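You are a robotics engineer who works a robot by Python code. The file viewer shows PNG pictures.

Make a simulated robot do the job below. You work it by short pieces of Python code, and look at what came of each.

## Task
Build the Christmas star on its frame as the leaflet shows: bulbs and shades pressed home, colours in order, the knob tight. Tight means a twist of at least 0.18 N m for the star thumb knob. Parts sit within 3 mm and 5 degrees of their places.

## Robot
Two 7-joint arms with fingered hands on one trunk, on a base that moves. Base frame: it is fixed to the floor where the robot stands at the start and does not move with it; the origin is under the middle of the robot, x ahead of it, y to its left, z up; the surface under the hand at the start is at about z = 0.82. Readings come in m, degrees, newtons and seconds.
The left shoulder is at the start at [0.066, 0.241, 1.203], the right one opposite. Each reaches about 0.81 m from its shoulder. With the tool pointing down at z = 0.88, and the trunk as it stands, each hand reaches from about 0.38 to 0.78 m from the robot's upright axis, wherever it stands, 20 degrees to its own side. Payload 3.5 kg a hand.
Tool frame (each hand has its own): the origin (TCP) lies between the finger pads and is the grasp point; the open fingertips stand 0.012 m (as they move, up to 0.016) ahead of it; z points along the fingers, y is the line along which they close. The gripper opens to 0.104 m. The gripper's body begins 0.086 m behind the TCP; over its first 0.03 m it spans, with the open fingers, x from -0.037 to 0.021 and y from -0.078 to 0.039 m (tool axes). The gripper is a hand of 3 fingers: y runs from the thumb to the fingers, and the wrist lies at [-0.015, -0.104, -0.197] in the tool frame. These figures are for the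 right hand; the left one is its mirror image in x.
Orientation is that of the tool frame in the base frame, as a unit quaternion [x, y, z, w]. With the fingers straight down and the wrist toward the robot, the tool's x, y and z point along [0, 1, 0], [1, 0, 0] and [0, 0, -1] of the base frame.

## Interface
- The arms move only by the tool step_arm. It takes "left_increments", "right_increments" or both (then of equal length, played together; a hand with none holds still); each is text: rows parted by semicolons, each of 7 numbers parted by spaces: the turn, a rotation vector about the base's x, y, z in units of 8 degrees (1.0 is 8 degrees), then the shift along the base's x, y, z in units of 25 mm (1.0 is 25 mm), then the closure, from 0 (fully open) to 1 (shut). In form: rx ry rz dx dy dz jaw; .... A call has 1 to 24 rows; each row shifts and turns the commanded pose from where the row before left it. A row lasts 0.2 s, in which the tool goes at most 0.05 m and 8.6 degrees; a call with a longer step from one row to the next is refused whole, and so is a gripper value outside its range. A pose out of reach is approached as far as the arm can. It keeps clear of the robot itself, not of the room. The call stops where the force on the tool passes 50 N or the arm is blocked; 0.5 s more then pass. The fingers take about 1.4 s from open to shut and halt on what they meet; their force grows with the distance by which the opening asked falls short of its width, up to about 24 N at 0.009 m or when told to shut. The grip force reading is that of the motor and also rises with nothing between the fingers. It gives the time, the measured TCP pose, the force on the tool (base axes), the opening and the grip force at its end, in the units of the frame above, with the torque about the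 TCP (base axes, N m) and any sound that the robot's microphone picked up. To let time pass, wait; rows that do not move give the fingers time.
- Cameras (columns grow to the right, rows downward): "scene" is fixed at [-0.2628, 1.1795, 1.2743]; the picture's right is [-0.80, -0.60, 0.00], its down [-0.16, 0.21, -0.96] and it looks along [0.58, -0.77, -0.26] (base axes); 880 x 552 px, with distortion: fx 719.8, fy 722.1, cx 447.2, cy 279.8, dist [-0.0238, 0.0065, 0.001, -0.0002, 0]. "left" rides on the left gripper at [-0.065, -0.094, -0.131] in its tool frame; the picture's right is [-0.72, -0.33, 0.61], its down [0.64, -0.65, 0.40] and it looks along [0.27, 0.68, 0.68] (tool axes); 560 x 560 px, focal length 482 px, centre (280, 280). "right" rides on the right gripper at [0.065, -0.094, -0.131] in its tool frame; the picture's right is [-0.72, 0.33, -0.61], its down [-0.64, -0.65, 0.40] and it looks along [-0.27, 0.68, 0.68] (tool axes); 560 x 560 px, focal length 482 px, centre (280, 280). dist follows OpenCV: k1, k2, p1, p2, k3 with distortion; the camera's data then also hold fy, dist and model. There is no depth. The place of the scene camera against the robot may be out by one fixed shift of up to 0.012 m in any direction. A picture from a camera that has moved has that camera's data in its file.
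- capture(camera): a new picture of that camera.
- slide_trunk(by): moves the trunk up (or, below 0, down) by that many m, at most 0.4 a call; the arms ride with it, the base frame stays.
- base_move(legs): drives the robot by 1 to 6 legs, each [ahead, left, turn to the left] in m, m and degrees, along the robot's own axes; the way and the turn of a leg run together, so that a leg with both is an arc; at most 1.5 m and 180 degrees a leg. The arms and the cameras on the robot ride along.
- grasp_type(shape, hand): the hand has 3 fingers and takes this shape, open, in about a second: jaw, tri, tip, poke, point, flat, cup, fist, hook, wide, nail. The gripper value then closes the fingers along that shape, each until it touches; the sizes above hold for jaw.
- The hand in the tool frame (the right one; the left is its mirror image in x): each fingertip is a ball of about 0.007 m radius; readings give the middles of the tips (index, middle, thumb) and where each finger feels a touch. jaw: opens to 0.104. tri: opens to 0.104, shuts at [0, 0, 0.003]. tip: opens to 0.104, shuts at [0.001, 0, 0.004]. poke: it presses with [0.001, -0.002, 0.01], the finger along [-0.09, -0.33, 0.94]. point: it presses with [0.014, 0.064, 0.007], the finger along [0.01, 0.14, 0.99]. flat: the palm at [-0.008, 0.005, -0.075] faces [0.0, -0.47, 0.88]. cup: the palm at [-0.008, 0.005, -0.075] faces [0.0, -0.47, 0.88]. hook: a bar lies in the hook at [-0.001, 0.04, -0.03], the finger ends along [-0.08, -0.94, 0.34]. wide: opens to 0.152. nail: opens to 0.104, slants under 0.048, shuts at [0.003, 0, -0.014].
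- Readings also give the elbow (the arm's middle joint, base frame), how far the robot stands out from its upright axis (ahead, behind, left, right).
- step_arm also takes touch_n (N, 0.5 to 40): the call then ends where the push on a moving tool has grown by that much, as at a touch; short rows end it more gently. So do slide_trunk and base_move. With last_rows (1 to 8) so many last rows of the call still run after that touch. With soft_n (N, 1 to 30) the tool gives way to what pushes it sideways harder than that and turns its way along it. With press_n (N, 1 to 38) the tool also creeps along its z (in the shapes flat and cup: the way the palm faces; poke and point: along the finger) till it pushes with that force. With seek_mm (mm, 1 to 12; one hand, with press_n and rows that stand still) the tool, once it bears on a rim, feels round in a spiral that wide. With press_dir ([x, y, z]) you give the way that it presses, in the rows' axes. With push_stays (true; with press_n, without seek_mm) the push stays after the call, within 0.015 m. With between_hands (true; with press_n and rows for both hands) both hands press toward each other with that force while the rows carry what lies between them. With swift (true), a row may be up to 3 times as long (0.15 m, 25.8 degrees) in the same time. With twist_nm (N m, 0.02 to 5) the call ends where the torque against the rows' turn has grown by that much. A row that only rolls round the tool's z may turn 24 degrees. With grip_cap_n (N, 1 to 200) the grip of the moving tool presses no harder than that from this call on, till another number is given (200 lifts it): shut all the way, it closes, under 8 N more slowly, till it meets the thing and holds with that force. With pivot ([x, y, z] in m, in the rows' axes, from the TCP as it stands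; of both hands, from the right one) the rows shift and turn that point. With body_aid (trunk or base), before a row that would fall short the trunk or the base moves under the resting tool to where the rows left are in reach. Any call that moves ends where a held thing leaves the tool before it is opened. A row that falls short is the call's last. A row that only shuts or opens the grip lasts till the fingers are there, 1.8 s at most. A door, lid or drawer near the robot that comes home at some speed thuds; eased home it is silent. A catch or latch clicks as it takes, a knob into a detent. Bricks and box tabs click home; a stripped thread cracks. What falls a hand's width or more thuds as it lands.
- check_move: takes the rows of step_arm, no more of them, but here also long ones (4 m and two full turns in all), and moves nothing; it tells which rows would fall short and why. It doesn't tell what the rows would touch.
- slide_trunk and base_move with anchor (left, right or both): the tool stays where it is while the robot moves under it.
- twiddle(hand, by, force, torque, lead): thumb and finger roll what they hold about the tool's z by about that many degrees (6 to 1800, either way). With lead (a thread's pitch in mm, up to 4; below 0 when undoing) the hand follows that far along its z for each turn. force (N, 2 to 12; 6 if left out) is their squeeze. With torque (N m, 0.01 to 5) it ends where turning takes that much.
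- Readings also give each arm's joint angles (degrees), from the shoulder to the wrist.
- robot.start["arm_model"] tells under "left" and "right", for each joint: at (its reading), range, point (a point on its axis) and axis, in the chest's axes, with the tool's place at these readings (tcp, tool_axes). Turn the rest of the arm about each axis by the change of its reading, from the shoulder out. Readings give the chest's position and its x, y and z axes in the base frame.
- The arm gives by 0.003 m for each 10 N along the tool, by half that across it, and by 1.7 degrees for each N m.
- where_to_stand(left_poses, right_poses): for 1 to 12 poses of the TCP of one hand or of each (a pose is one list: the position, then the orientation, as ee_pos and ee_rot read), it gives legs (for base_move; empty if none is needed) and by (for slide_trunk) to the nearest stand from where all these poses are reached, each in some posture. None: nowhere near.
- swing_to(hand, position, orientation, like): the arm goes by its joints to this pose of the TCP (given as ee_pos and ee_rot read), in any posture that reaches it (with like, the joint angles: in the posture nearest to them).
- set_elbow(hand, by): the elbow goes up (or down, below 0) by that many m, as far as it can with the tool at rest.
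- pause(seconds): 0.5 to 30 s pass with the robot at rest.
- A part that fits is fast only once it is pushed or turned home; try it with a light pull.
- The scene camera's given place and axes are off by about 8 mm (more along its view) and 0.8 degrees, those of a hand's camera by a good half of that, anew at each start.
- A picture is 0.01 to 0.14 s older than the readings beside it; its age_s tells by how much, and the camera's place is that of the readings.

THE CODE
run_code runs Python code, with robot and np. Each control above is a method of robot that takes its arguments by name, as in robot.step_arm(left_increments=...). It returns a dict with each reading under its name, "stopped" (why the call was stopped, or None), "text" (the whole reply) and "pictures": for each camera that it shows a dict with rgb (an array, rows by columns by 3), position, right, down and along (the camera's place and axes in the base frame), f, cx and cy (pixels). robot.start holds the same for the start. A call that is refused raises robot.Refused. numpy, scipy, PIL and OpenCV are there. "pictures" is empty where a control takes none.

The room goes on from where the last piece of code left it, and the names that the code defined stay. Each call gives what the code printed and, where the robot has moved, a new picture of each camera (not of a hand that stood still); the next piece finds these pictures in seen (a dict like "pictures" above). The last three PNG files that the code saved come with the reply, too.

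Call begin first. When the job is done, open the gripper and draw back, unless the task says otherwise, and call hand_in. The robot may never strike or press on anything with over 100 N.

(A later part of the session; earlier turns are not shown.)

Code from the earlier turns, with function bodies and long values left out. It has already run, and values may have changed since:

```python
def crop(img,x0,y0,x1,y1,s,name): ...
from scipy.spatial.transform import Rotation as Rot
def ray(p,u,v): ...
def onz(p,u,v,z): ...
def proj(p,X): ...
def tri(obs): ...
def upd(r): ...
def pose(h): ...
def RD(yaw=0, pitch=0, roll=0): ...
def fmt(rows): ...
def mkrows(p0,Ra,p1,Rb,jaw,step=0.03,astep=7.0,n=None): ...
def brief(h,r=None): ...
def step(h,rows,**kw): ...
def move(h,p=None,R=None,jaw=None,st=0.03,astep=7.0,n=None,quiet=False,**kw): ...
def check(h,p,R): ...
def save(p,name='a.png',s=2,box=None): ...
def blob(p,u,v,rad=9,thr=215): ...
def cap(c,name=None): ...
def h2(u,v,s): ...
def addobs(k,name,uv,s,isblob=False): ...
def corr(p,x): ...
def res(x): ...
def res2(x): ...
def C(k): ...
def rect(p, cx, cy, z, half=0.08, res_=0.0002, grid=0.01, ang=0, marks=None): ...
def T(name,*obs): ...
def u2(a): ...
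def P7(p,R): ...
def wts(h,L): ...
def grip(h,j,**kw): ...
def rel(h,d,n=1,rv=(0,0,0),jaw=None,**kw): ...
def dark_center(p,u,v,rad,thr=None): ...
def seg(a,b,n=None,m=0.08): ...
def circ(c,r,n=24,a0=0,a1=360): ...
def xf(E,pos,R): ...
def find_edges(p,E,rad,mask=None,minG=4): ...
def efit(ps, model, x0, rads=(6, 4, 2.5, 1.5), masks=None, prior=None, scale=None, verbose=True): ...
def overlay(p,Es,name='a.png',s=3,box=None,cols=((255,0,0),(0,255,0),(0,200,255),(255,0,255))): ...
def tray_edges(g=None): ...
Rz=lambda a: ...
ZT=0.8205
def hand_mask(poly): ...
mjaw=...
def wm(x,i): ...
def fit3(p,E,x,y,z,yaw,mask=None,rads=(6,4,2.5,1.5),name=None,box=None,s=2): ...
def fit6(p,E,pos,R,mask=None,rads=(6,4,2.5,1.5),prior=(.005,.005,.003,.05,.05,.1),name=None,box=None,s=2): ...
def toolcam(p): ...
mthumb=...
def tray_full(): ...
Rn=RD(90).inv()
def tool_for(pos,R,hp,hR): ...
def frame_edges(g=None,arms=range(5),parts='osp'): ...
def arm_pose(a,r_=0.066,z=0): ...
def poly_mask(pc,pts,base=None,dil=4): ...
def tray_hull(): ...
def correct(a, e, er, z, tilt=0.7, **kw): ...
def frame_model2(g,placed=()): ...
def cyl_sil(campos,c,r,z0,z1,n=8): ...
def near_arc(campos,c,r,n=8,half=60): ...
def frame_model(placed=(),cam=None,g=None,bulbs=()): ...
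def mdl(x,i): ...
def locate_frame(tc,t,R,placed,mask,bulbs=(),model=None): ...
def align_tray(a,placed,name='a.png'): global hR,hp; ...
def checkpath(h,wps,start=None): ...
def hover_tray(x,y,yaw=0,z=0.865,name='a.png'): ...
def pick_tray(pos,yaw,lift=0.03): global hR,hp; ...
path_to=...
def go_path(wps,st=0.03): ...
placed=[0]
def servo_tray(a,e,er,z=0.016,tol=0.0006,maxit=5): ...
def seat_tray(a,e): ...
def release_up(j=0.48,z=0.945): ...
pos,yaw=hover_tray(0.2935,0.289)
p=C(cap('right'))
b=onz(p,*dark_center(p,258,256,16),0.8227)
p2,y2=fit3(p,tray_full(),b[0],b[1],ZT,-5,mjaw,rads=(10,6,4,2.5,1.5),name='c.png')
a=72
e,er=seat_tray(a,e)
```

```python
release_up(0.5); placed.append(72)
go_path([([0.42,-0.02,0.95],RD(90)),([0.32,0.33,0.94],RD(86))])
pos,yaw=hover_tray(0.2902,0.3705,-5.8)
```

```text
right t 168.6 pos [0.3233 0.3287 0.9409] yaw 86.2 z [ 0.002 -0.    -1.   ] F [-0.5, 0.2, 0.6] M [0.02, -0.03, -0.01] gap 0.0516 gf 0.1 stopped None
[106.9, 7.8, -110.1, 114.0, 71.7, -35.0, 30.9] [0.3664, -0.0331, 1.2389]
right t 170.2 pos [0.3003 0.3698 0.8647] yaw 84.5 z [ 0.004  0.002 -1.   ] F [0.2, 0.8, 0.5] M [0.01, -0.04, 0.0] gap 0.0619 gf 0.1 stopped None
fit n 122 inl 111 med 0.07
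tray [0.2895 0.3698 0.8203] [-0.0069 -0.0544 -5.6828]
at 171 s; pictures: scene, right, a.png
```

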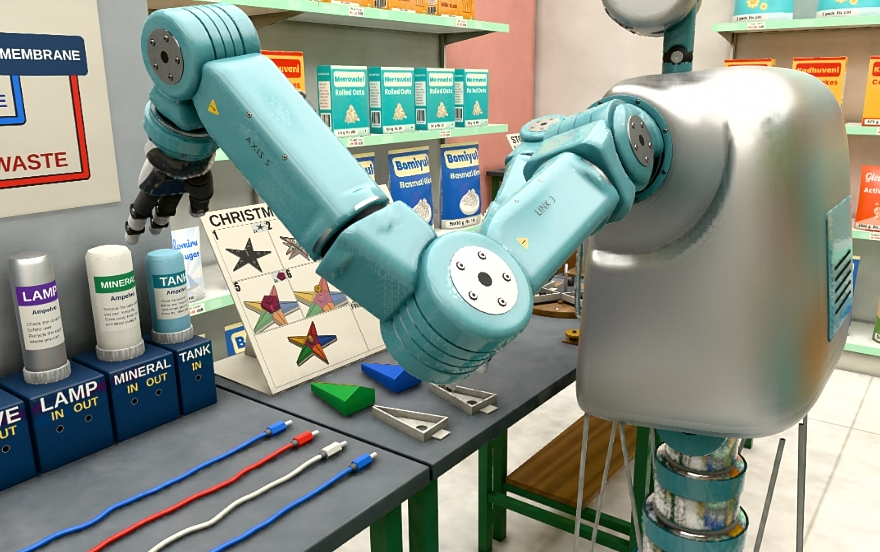

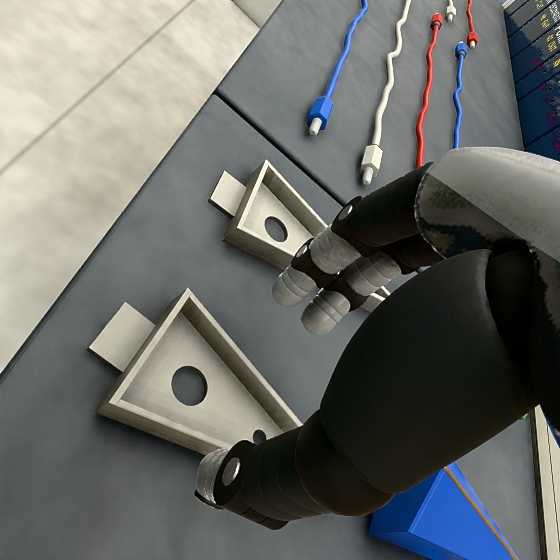

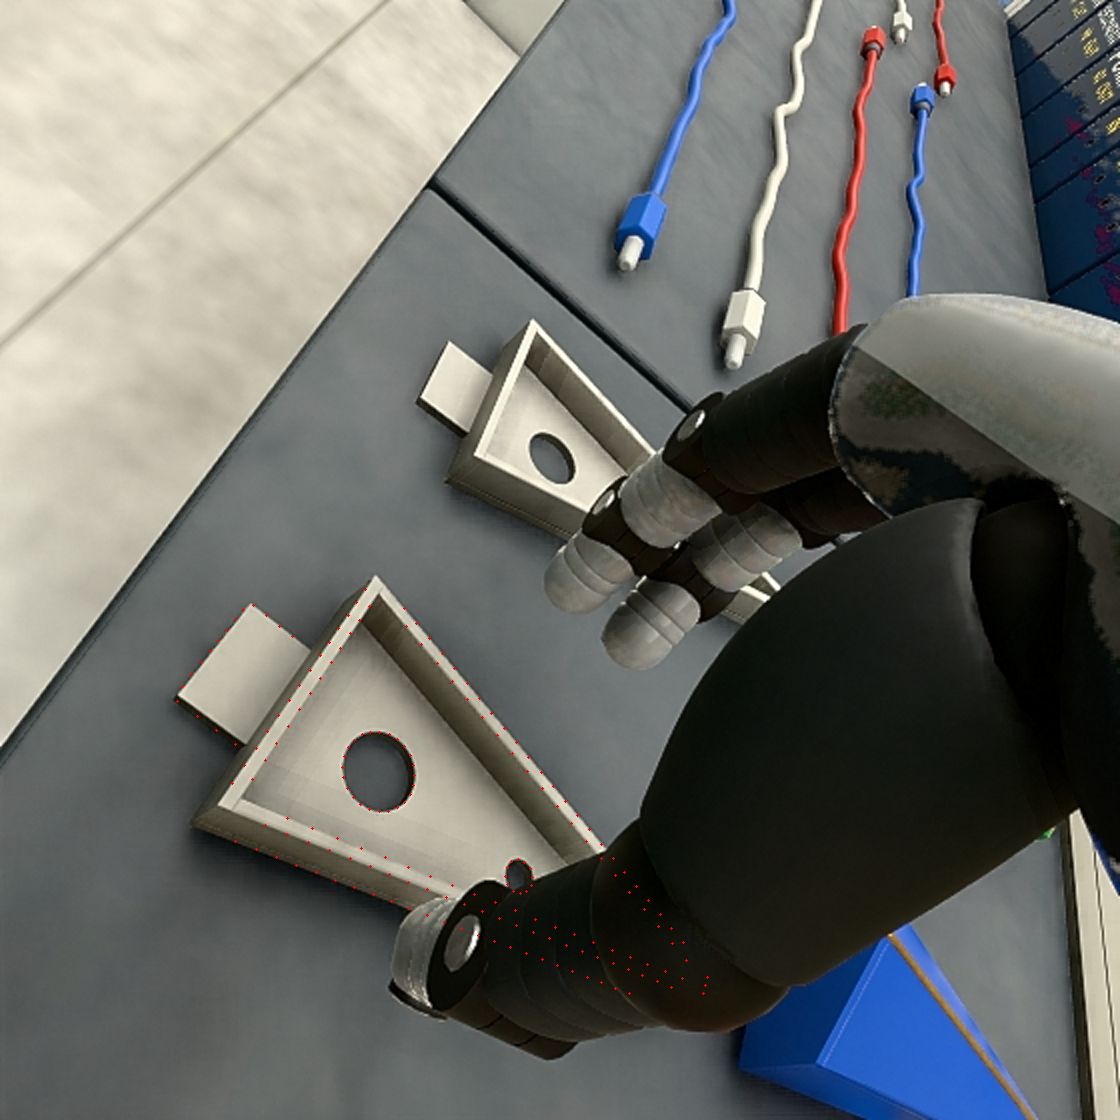

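```python
ok=pick_tray(pos,yaw)
if ok:
    go_path([([0.33,0.33,0.945],RD(88)),([0.42,-0.02,0.945],RD(90))])
    a=-72; wp=path_to(a,-72,zend=0.032); c=checkpath('right',wp); print(c)
    if 'every row' in c:
        go_path(wp)
        e,er=align_tray(a,placed)
        e,er=servo_tray(a,e,er,z=0.017)
```

```text
right t 173.4 pos [0.2964 0.3695 0.8347] yaw 84.3 z [ 0.002  0.002 -1.   ] F [0.4, -0.1, 0.9] M [-0.03, 0.0, 0.03] gap 0.0619 gf 0.1 stopped None
right t 176.7 pos [0.2977 0.371  0.8646] yaw 84.3 z [ 0.002  0.002 -1.   ] F [0.0, 0.7, -0.5] M [0.0, 0.0, -0.01] gap 0.0376 gf 8.3 stopped None
[[0.0068, 0.021, 0.0042], [-0.0102, 0.0168, 0.0031], [0.0011, -0.0221, 0.0024]]
fit n 94 inl 61 med 0.35
in hand [ 0.0073 -0.0011  0.0151] [ 1.2711 -5.3554 -3.2722]
right t 181.2 pos [ 0.4223 -0.0218  0.9438] yaw 90.2 z [-0.004  0.002 -1.   ] F [0.7, -0.1, 0.1] M [-0.02, -0.01, -0.01] gap 0.0358 gf 8.1 stopped None
[100.1, 65.5, -106.3, 106.6, 120.9, -55.2, -63.0] [0.2184, -0.2837, 1.2026]
[8, 16, 24] every row is in reach
right t 185.3 pos [ 0.4446 -0.2448  0.8856] yaw 21.4 z [-0.053  0.085 -0.995] F [-0.4, -0.4, -1.1] M [-0.03, 0.0, 0.0] gap 0.0369 gf 8.0 stopped None
[90.7, 87.4, -107.0, 94.9, 109.4, -34.1, -25.7] [0.1051, -0.3191, 1.195]
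fit n 93 inl 64 med 0.28
fit n 302 inl 219 med 0.41
frame by readings [ 0.4199 -0.1756  0.8408] [ 0.23  0.06 -0.14]
tray off (radial, side, up) mm [-0.93  0.13 31.86] deg [0.66 1.49 1.27]
fit n 98 inl 60 med 0.27
fit n 300 inl 203 med 0.47
frame by readings [ 0.4208 -0.1753  0.8404] [ 0.23 -0.11 -0.13]
tray off (radial, side, up) mm [-0.72 -0.56 16.69] deg [0.25 0.89 0.41]
fit n 99 inl 62 med 0.26
fit n 294 inl 197 med 0.47
frame by readings [ 0.4201 -0.1749  0.8402] [ 0.24 -0.11 -0.01]
tray off (radial, side, up) mm [-0.36  1.69 17.03] deg [-0.03  1.35  0.41]
fit n 95 inl 63 med 0.27
fit n 296 inl 206 med 0.44
frame by readings [ 0.4196 -0.1754  0.8398] [ 0.36 -0.02 -0.02]
tray off (radial, side, up) mm [-0.45  0.67 17.7 ] deg [ 0.39 -0.12 -0.71]
fit n 97 inl 62 med 0.29
fit n 300 inl 211 med 0.43
frame by readings [ 0.4202 -0.1762  0.8406] [ 0.28 -0.01 -0.17]
tray off (radial, side, up) mm [-0.06 -1.38 16.77] deg [-0.32 -0.11 -0.06]
fit n 93 inl 63 med 0.29
fit n 291 inl 195 med 0.46
frame by readings [ 0.4191 -0.175   0.8402] [ 0.26  0.01 -0.17]
tray off (radial, side, up) mm [ 0.39  0.74 16.53] deg [-0.41 -0.08  1.02]
at 192 s; pictures: scene, right, b.png, a.png
```

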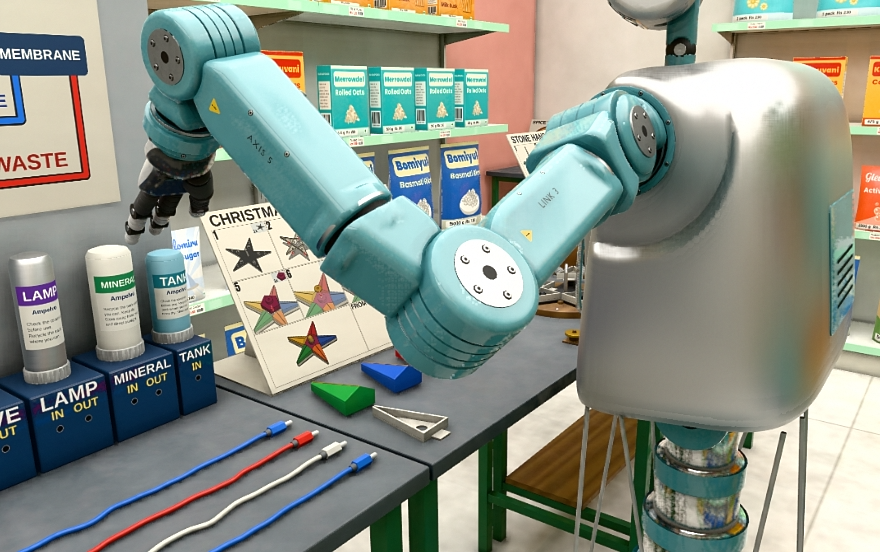

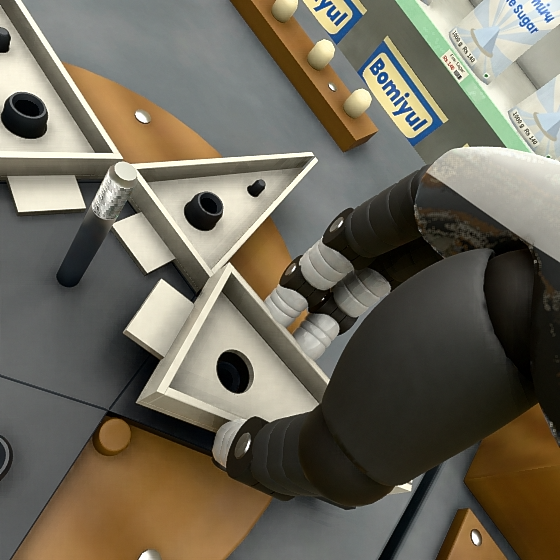

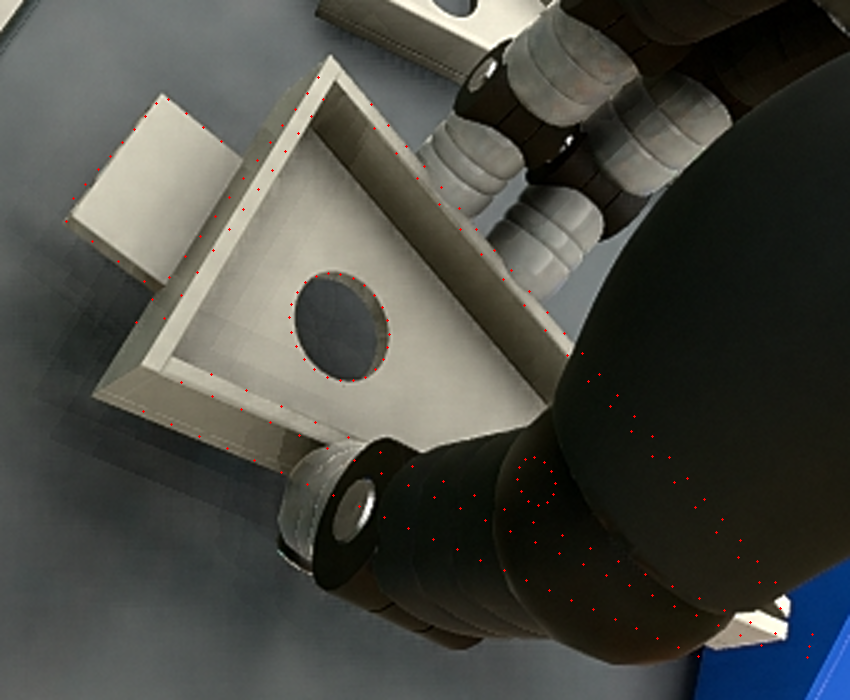

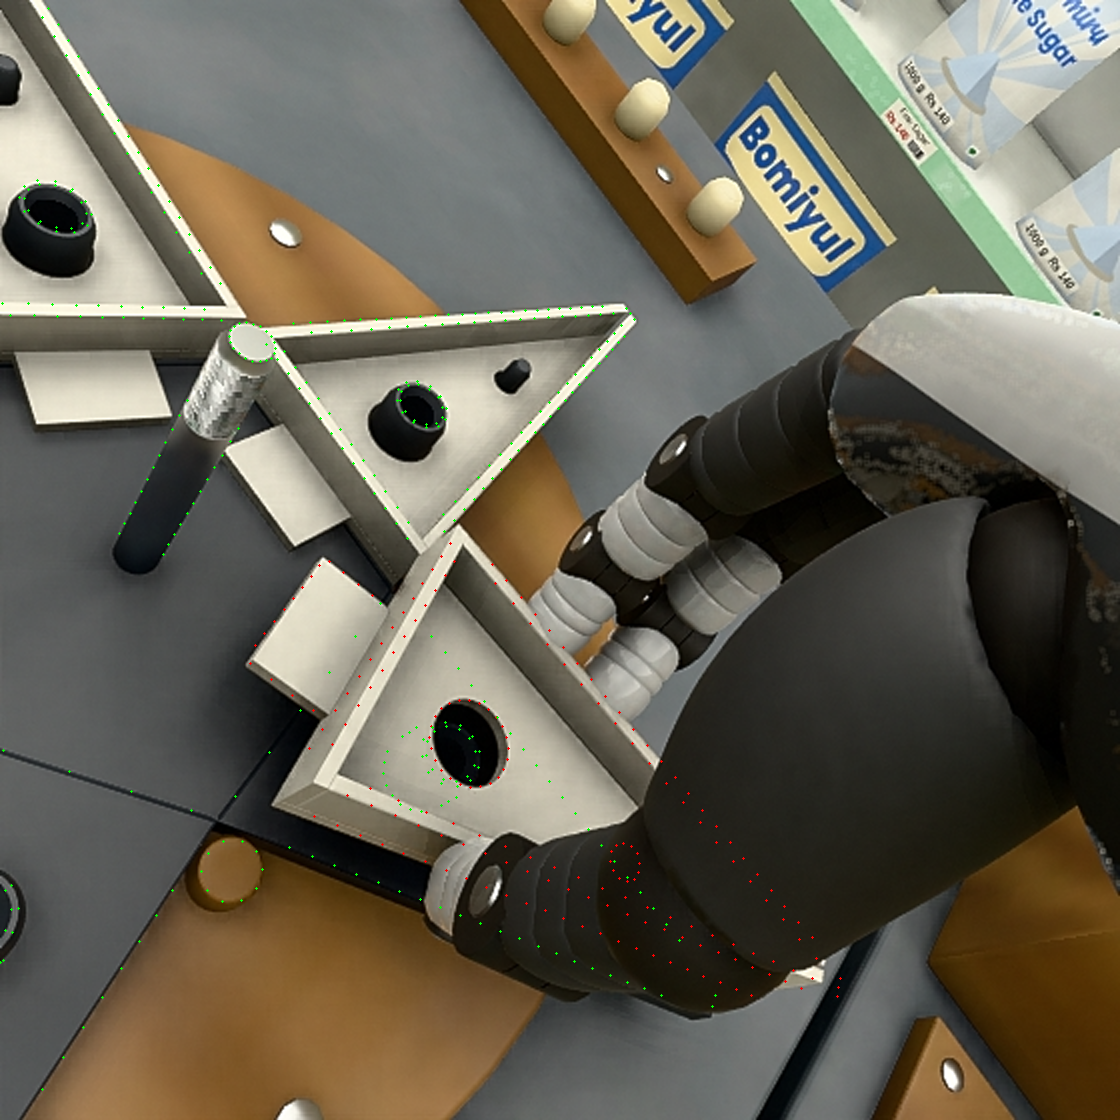

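```python
def score(p,E,mask):
    q,n,ok=find_edges(p,E,2.0,mask); d=((proj(p,E[:,:3])-q)*n).sum(1)
    return np.exp(-0.5*(d[ok]/0.5)**2).sum()
import io,contextlib
def fit6m(p,E,pos,R,mask,n=12,sp=0.0012,sr=(1,1,1.5),prior=(.005,.005,.003,.05,.05,.1),extra=(),seed=0,rads=(5,3,2,1.5)):
    rng=np.random.default_rng(seed); best=None
    starts=[(pos,R)]+list(extra)+[(pos+rng.normal(0,1,3)*sp,Rot.from_rotvec(rng.normal(0,1,3)*sr,degrees=True)*R) for i in range(n)]
    for P_,R_ in starts:
        with contextlib.redirect_stdout(io.StringIO()):
            a_,b_=fit6(p,E,P_,R_,mask,rads=rads,prior=prior)
        s_=score(p,xf(E,a_,b_),mask)
        if best is None or s_>best[0]: best=(s_,a_,b_)
    print('best score %.1f'%best[0]); return best[1],best[2]
tc=toolcam(cap('right'))
hp,hR=fit6m(tc,tray_full(),np.array([0.008,-0.002,0.0135]),Rn,mthumb,n=25)
print(hp,(Rn.inv()*hR).as_rotvec(degrees=True))
overlay(tc,[xf(tray_full(),hp,hR)],'b.png',3,(100,240,440,520))
e,er=align_tray(a,placed)
```

```text
best score 83.4
[ 0.0079 -0.002   0.0144] [-0.7189  0.6253  2.092 ]
fit n 107 inl 97 med 0.19
fit n 293 inl 193 med 0.47
frame by readings [ 0.4191 -0.1751  0.8402] [ 0.25 -0.   -0.18]
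tray off (radial, side, up) mm [ 0.01 -0.02 17.97] deg [-2.82  4.34  4.45]
at 193 s; pictures: scene, b.png, a.png
```

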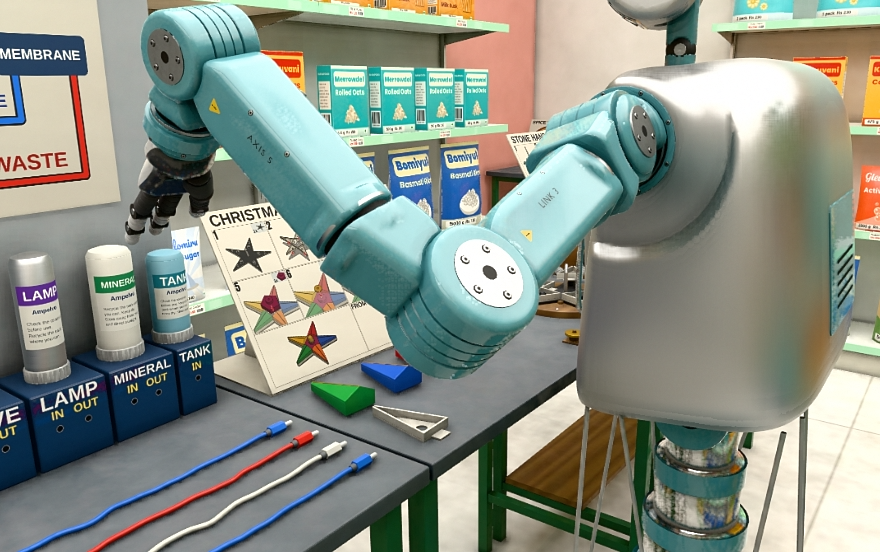

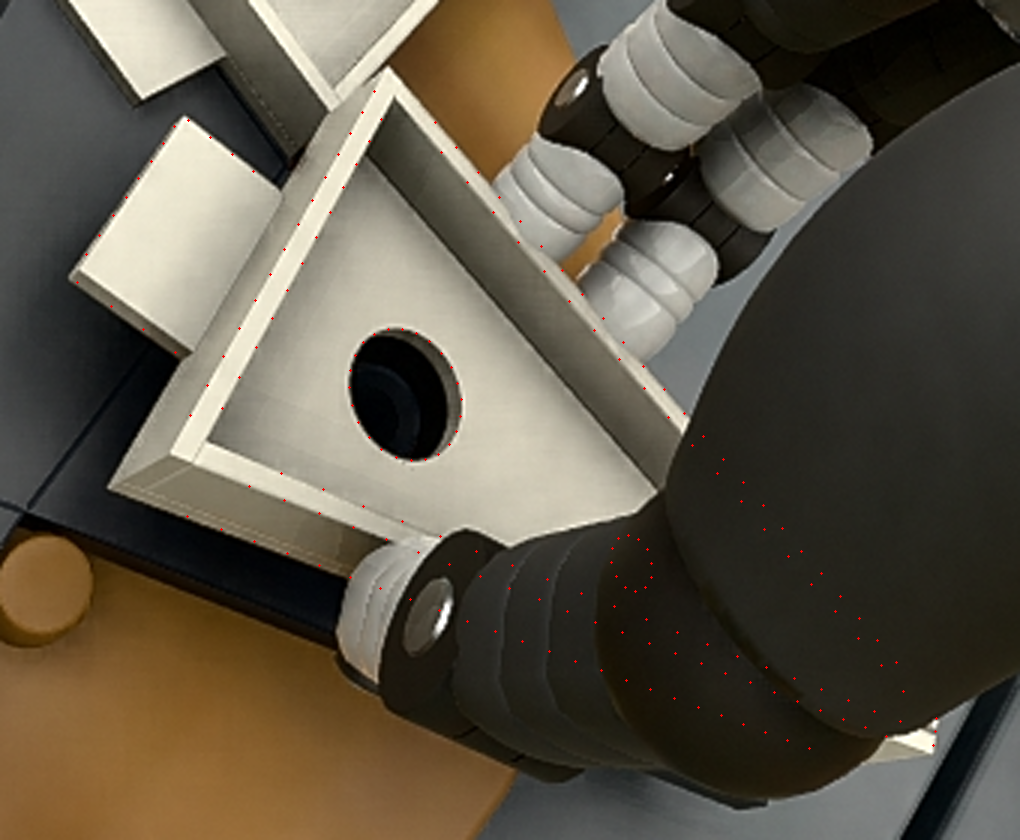

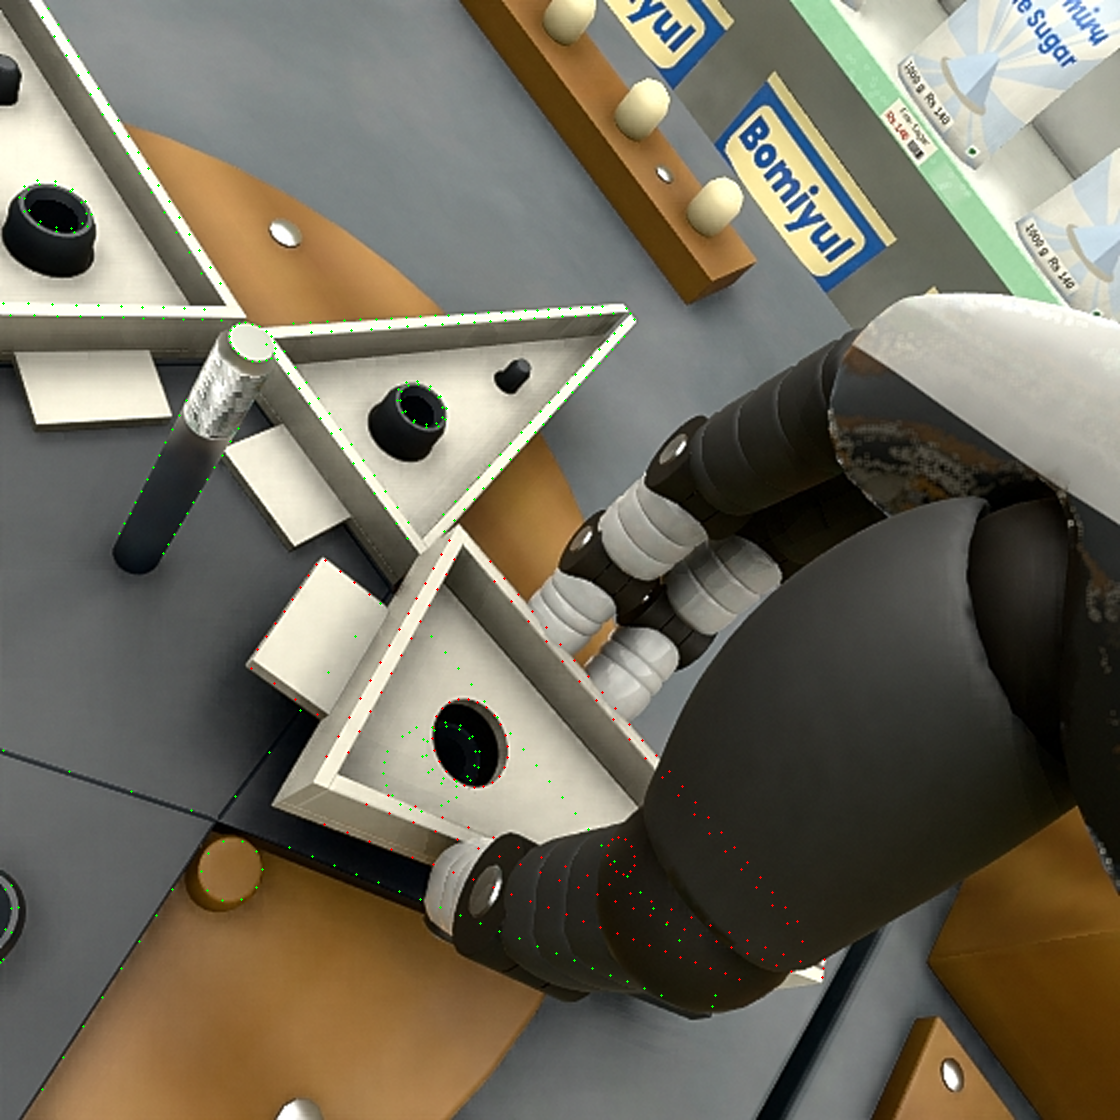

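```python
correct(a,e,er,0.018,tilt=1.0)
e,er=align_tray(a,placed)
e,er=servo_tray(a,e,er,z=0.016,tol=0.0007)
if np.hypot(*e[:2])<0.001 and abs(er[2])<1: e,er=seat_tray(a,e)
```

```text
fit n 109 inl 97 med 0.14
fit n 279 inl 182 med 0.47
frame by readings [ 0.4201 -0.1754  0.8393] [ 0.34 -0.08 -0.13]
tray off (radial, side, up) mm [ 0.02 -0.71 18.55] deg [ 0.8  -0.27 -0.81]
fit n 108 inl 93 med 0.16
fit n 282 inl 190 med 0.45
frame by readings [ 0.4199 -0.1755  0.84  ] [ 0.39 -0.03 -0.01]
tray off (radial, side, up) mm [-0.01 -0.63 16.74] deg [ 0.33 -0.44 -0.24]
right t 198.3 pos [ 0.4438 -0.2448  0.8546] yaw 16.7 z [ 0.014 -0.001 -1.   ] F [-0.5, 0.1, 0.6] M [0.0, 0.08, -0.01] gap 0.0359 gf 8.0 stopped stopped in row 13 (right hand): the force on the tool changed by as much as was asked; the commanded pose now lies on the row's line, as far along as the tool got
fit n 101 inl 90 med 0.2
fit n 275 inl 179 med 0.46
frame by readings [ 0.4189 -0.1747  0.8401] [ 0.38 -0.06 -0.03]
tray off (radial, side, up) mm [0.13 0.51 0.13] deg [ 0.36 -0.53 -0.14]
[-0.42, -0.22, 1.11]
at 199 s; pictures: scene, right, a.png
```

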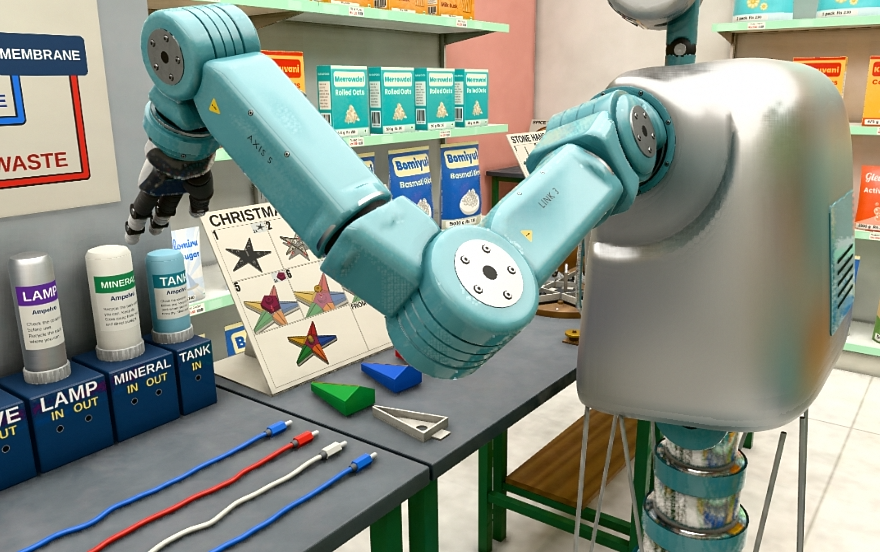

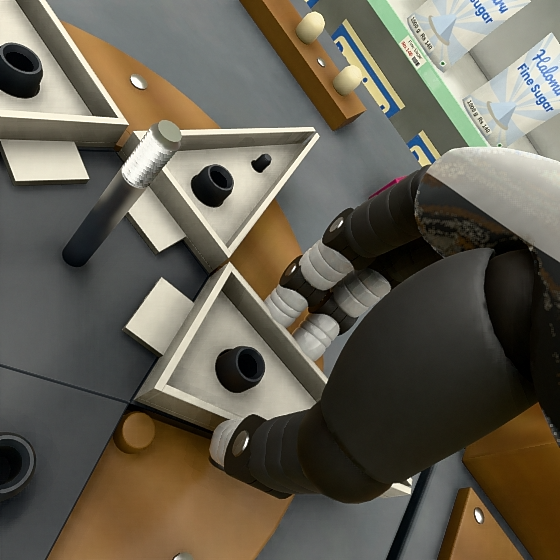

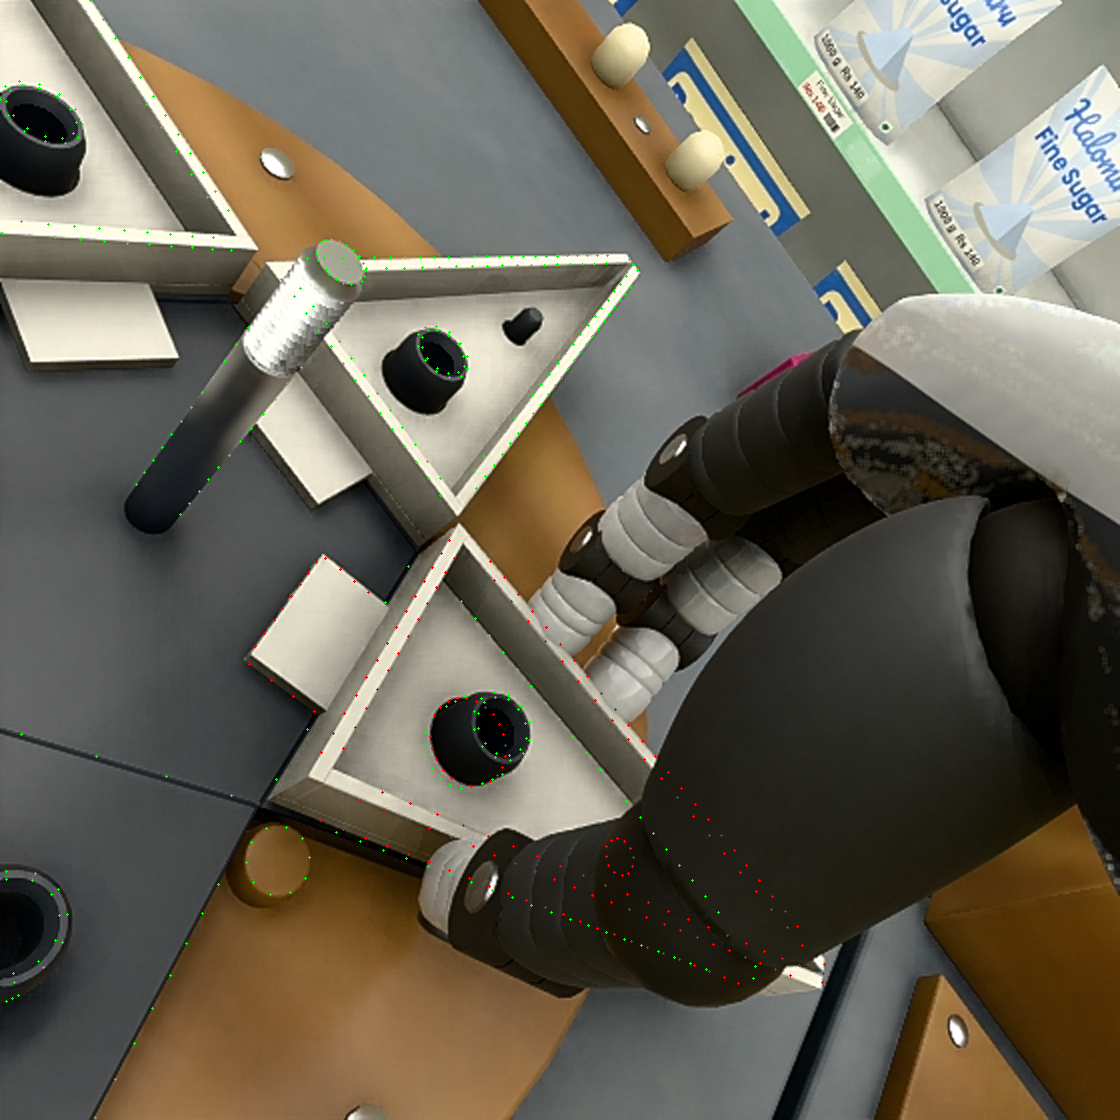

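```python
release_up(0.5); placed.append(-72)
go_path([([0.42,-0.02,0.95],RD(90)),([0.33,0.36,0.94],RD(90))])
p=C(cap('right')); p2,y2=fit3(p,tray_full(),0.2935,0.465,ZT,0,mjaw,rads=(12,8,6,4,2.5,1.5),name='c.png'); print(p2,y2)
pos,yaw=hover_tray(p2[0],p2[1],y2)
```

```text
right t 208.3 pos [0.3265 0.3621 0.9376] yaw 89.7 z [ 0.     0.004 -1.   ] F [-0.1, -1.1, -0.1] M [-0.03, -0.02, 0.0] gap 0.0521 gf 0.0 stopped None
[94.2, 4.8, -101.1, 105.0, 73.9, -43.6, 16.9] [0.368, -0.0166, 1.1843]
fit n 133 inl 60 med 0.79
[0.3006 0.4715 0.8205] -4.8547791461812135
right t 210.3 pos [0.3105 0.4701 0.8655] yaw 85.1 z [ 0.     0.004 -1.   ] F [-0.2, 0.6, -0.2] M [-0.03, -0.01, 0.02] gap 0.0621 gf 0.0 stopped None
fit n 143 inl 134 med 0.15
tray [0.2987 0.4742 0.8206] [-0.0018 -0.0864  2.0791]
at 211 s; pictures: scene, right, c.png, a.png
```

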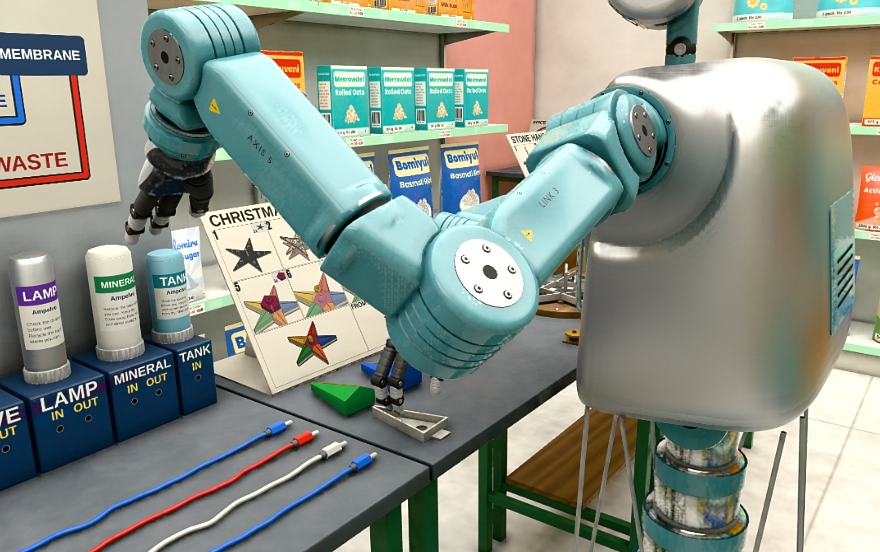

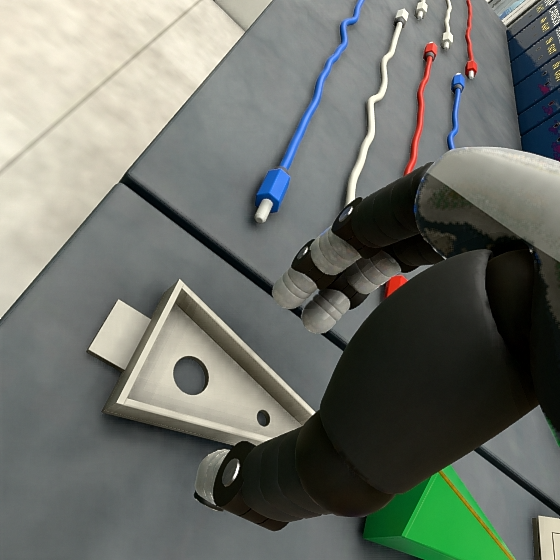

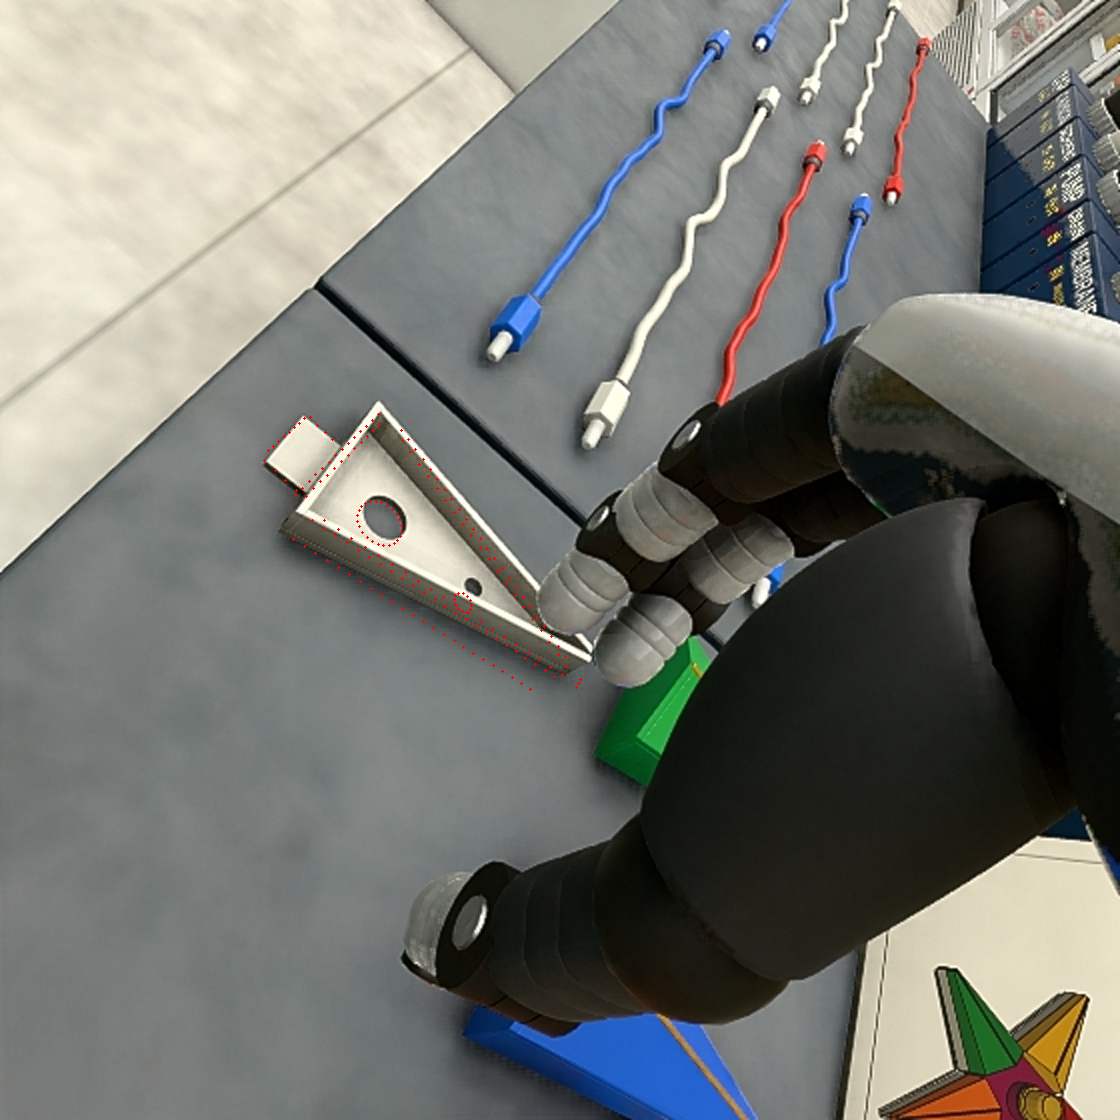

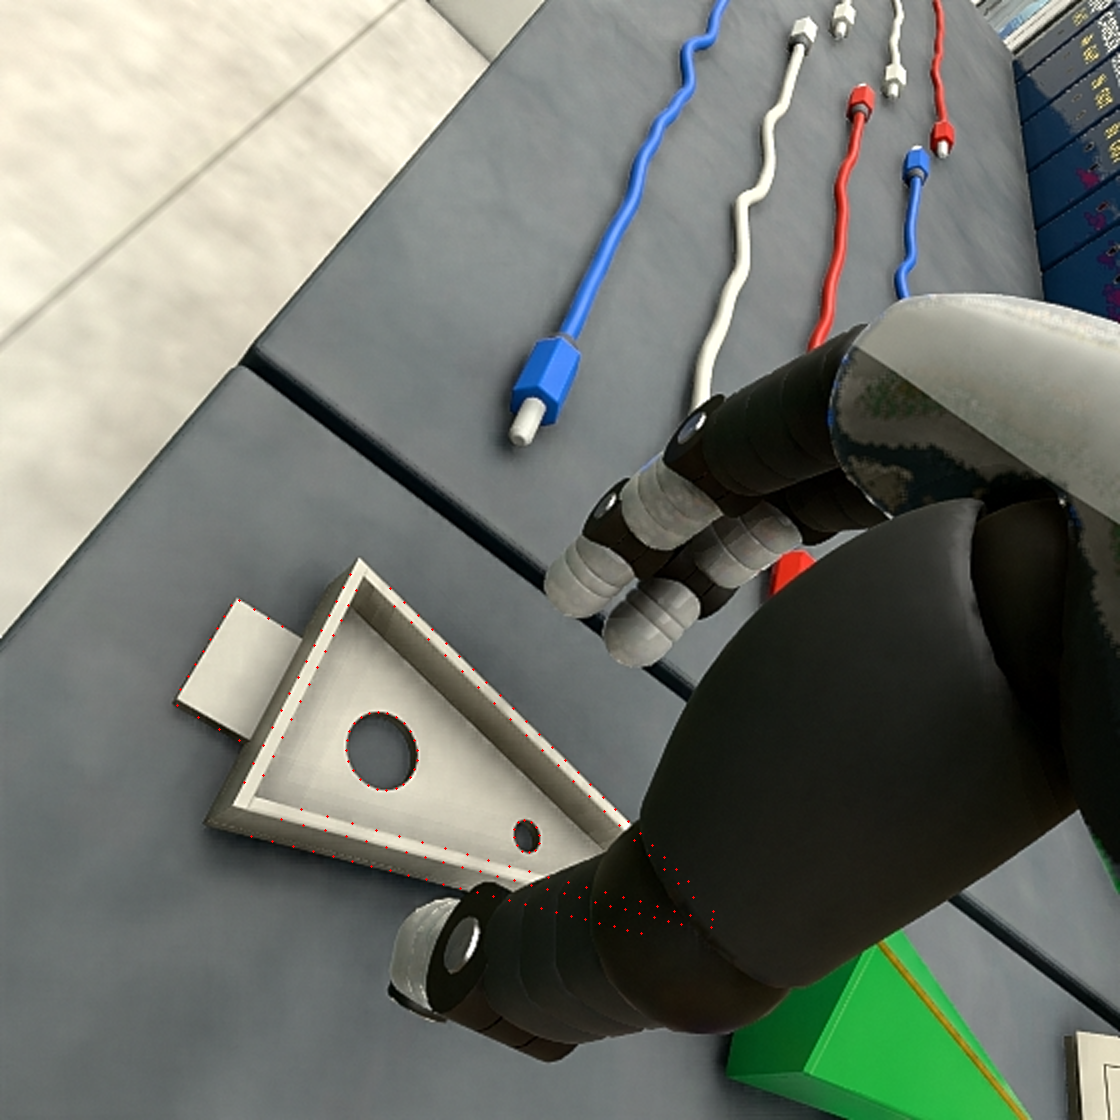

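```python
print(checkpath('right',[(pos+0.0102*u2(yaw)+[0,0,0.0135],RD(90+yaw))]))
ok=pick_tray(pos,yaw)
if ok:
    tc=toolcam(cap('right')); hp,hR=fit6m(tc,tray_full(),np.array([0.010,-0.002,0.0135]),Rn,mthumb,n=15,extra=[(hp,hR)])
    print(hp,(Rn.inv()*hR).as_rotvec(degrees=True))
    go_path([([0.33,0.40,0.945],RD(90)),([0.42,-0.02,0.945],RD(90))])
    a=-144; wp=path_to(a,-144,zend=0.032); c=checkpath('right',wp); print(c)
    if 'every row' in c:
        go_path(wp)
        e,er=align_tray(a,placed)
```

```text
[24] every row is in reach
right t 213.5 pos [0.313  0.4778 0.8347] yaw 91.8 z [ 0.002  0.    -1.   ] F [-0.2, 0.4, 0.1] M [0.03, -0.03, -0.02] gap 0.0621 gf 0.0 stopped None
right t 217.4 pos [0.3126 0.4778 0.8639] yaw 91.7 z [ 0.002  0.    -1.   ] F [0.1, 0.2, -0.1] M [-0.03, 0.0, 0.0] gap 0.0325 gf 7.6 stopped None
[[0.0068, 0.0184, 0.0036], [-0.0104, 0.0156, 0.0043], [0.0015, -0.0221, 0.0025]]
fit n 99 inl 71 med 0.33
in hand [ 0.0153 -0.0036  0.0131] [-2.6913  4.0711  3.7693]
best score 85.2
[ 0.0148 -0.0028  0.0145] [-1.0634  0.2143  0.9996]
right t 222.1 pos [ 0.4183 -0.019   0.9472] yaw 89.8 z [-0.    -0.002 -1.   ] F [-0.6, 0.3, -0.6] M [-0.01, 0.03, -0.04] gap 0.0325 gf 7.7 stopped None
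[75.7, 66.2, -75.1, 108.3, 110.3, -64.7, -55.8] [0.205, -0.2841, 1.1575]
[8, 16, 24] every row is in reach
right t 228.4 pos [ 0.3544 -0.2239  0.8844] yaw -55.2 z [ 0.009 -0.014 -1.   ] F [-0.4, 0.1, 0.8] M [0.0, -0.02, -0.01] gap 0.0329 gf 7.7 stopped None
[59.1, 89.3, -82.4, 134.7, 30.5, -82.5, 114.4] [0.0962, -0.3227, 1.1915]
fit n 113 inl 104 med 0.18
fit n 261 inl 208 med 0.28
frame by readings [ 0.4213 -0.1757  0.8387] [-0.12 -0.29 -0.14]
tray off (radial, side, up) mm [ 1.72 -1.8  31.5 ] deg [ 0.24  0.58 -0.99]
at 229 s; pictures: scene, right, b.png, a.png
```

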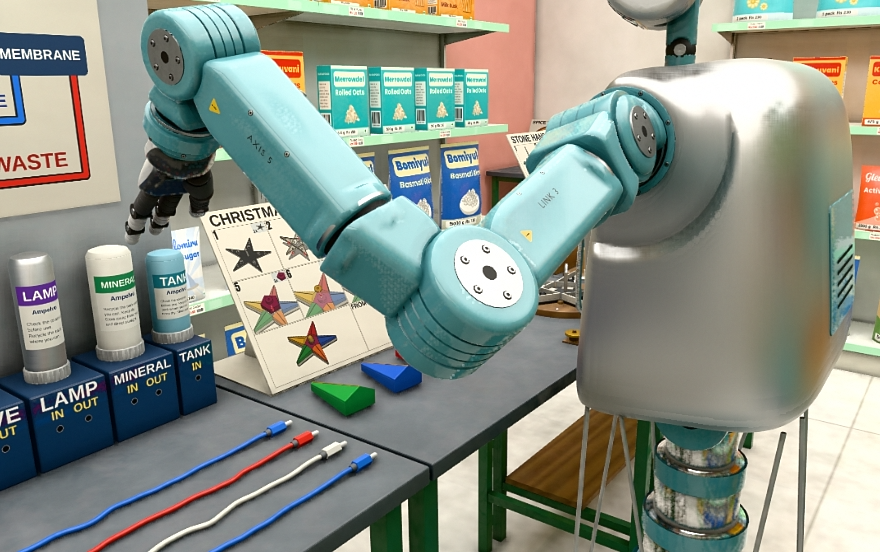

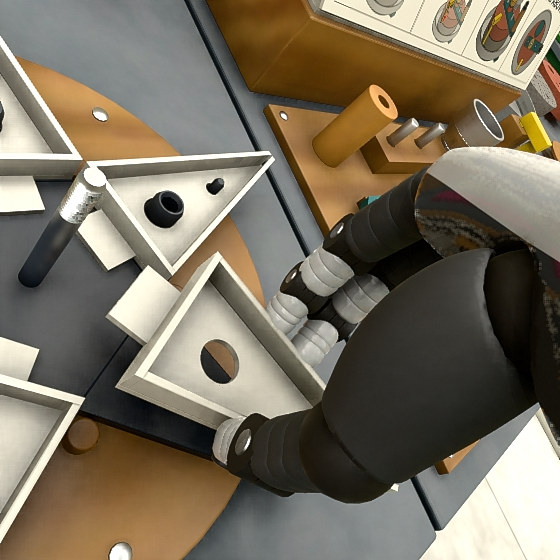

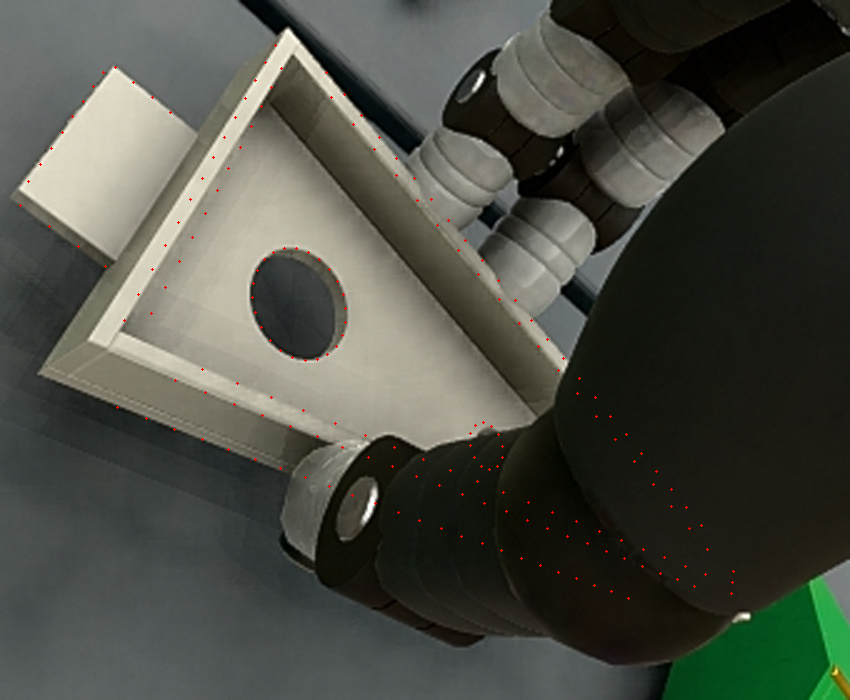

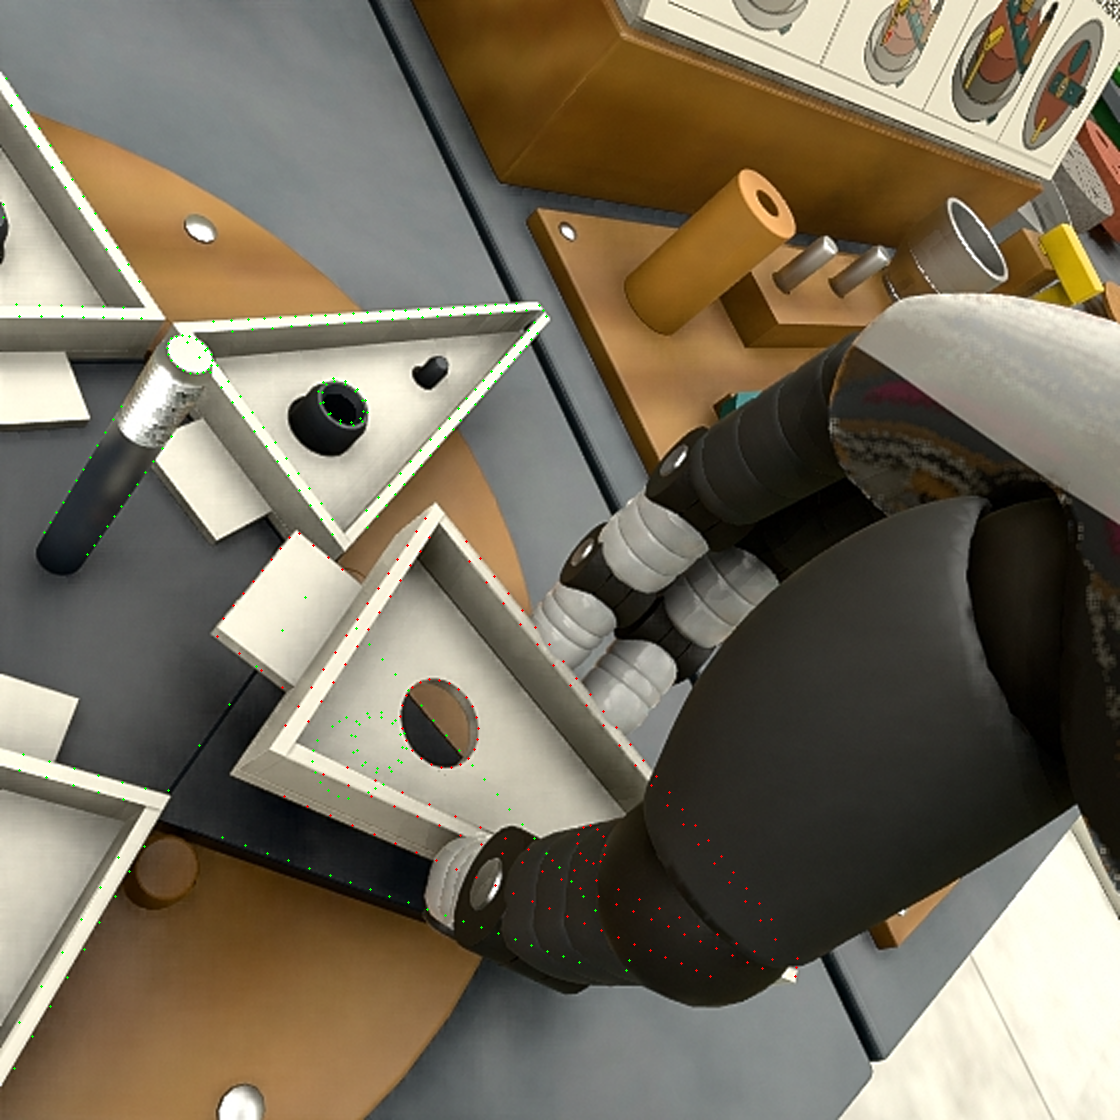

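```python
e,er=servo_tray(a,e,er,z=0.017,tol=0.0007)
if np.hypot(*e[:2])<0.001 and abs(er[2])<1: e,er=seat_tray(a,e)
```

```text
fit n 112 inl 100 med 0.16
fit n 269 inl 214 med 0.27
frame by readings [ 0.4216 -0.1771  0.838 ] [-0.33 -0.32 -0.18]
tray off (radial, side, up) mm [ 1.8  -0.48 18.72] deg [0.02 0.26 1.14]
fit n 114 inl 96 med 0.15
fit n 266 inl 202 med 0.28
frame by readings [ 0.4207 -0.175   0.8388] [-0.09 -0.25 -0.22]
tray off (radial, side, up) mm [ 0.22  0.66 15.98] deg [0.12 0.1  0.48]
fit n 114 inl 98 med 0.14
fit n 270 inl 215 med 0.25
frame by readings [ 0.4208 -0.1755  0.8377] [-0.25 -0.35 -0.21]
tray off (radial, side, up) mm [ 0.05  0.97 17.59] deg [-0.19  0.25 -0.44]
fit n 114 inl 98 med 0.13
fit n 273 inl 205 med 0.28
frame by readings [ 0.4211 -0.1757  0.8391] [-0.18 -0.37 -0.22]
tray off (radial, side, up) mm [ 0.01 -0.1  16.36] deg [-0.06  0.16  0.05]
right t 236.3 pos [ 0.3576 -0.2234  0.8587] yaw -55.3 z [ 0.005 -0.017 -1.   ] F [-1.5, -2.1, 0.2] M [-0.01, 0.02, 0.0] gap 0.0275 gf 8.2 stopped stopped in row 10 (right hand): the force on the tool changed by as much as was asked; the commanded pose now lies on the row's line, as far along as the tool got
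fit n 107 inl 84 med 0.24
fit n 269 inl 216 med 0.26
frame by readings [ 0.4217 -0.1752  0.8396] [-0.33 -0.35 -0.18]
tray off (radial, side, up) mm [ 0.06 -0.81  3.27] deg [-1.86 -3.31 -0.23]
[-2.29, -1.45, 0.28]
at 237 s; pictures: scene, right, a.png
```

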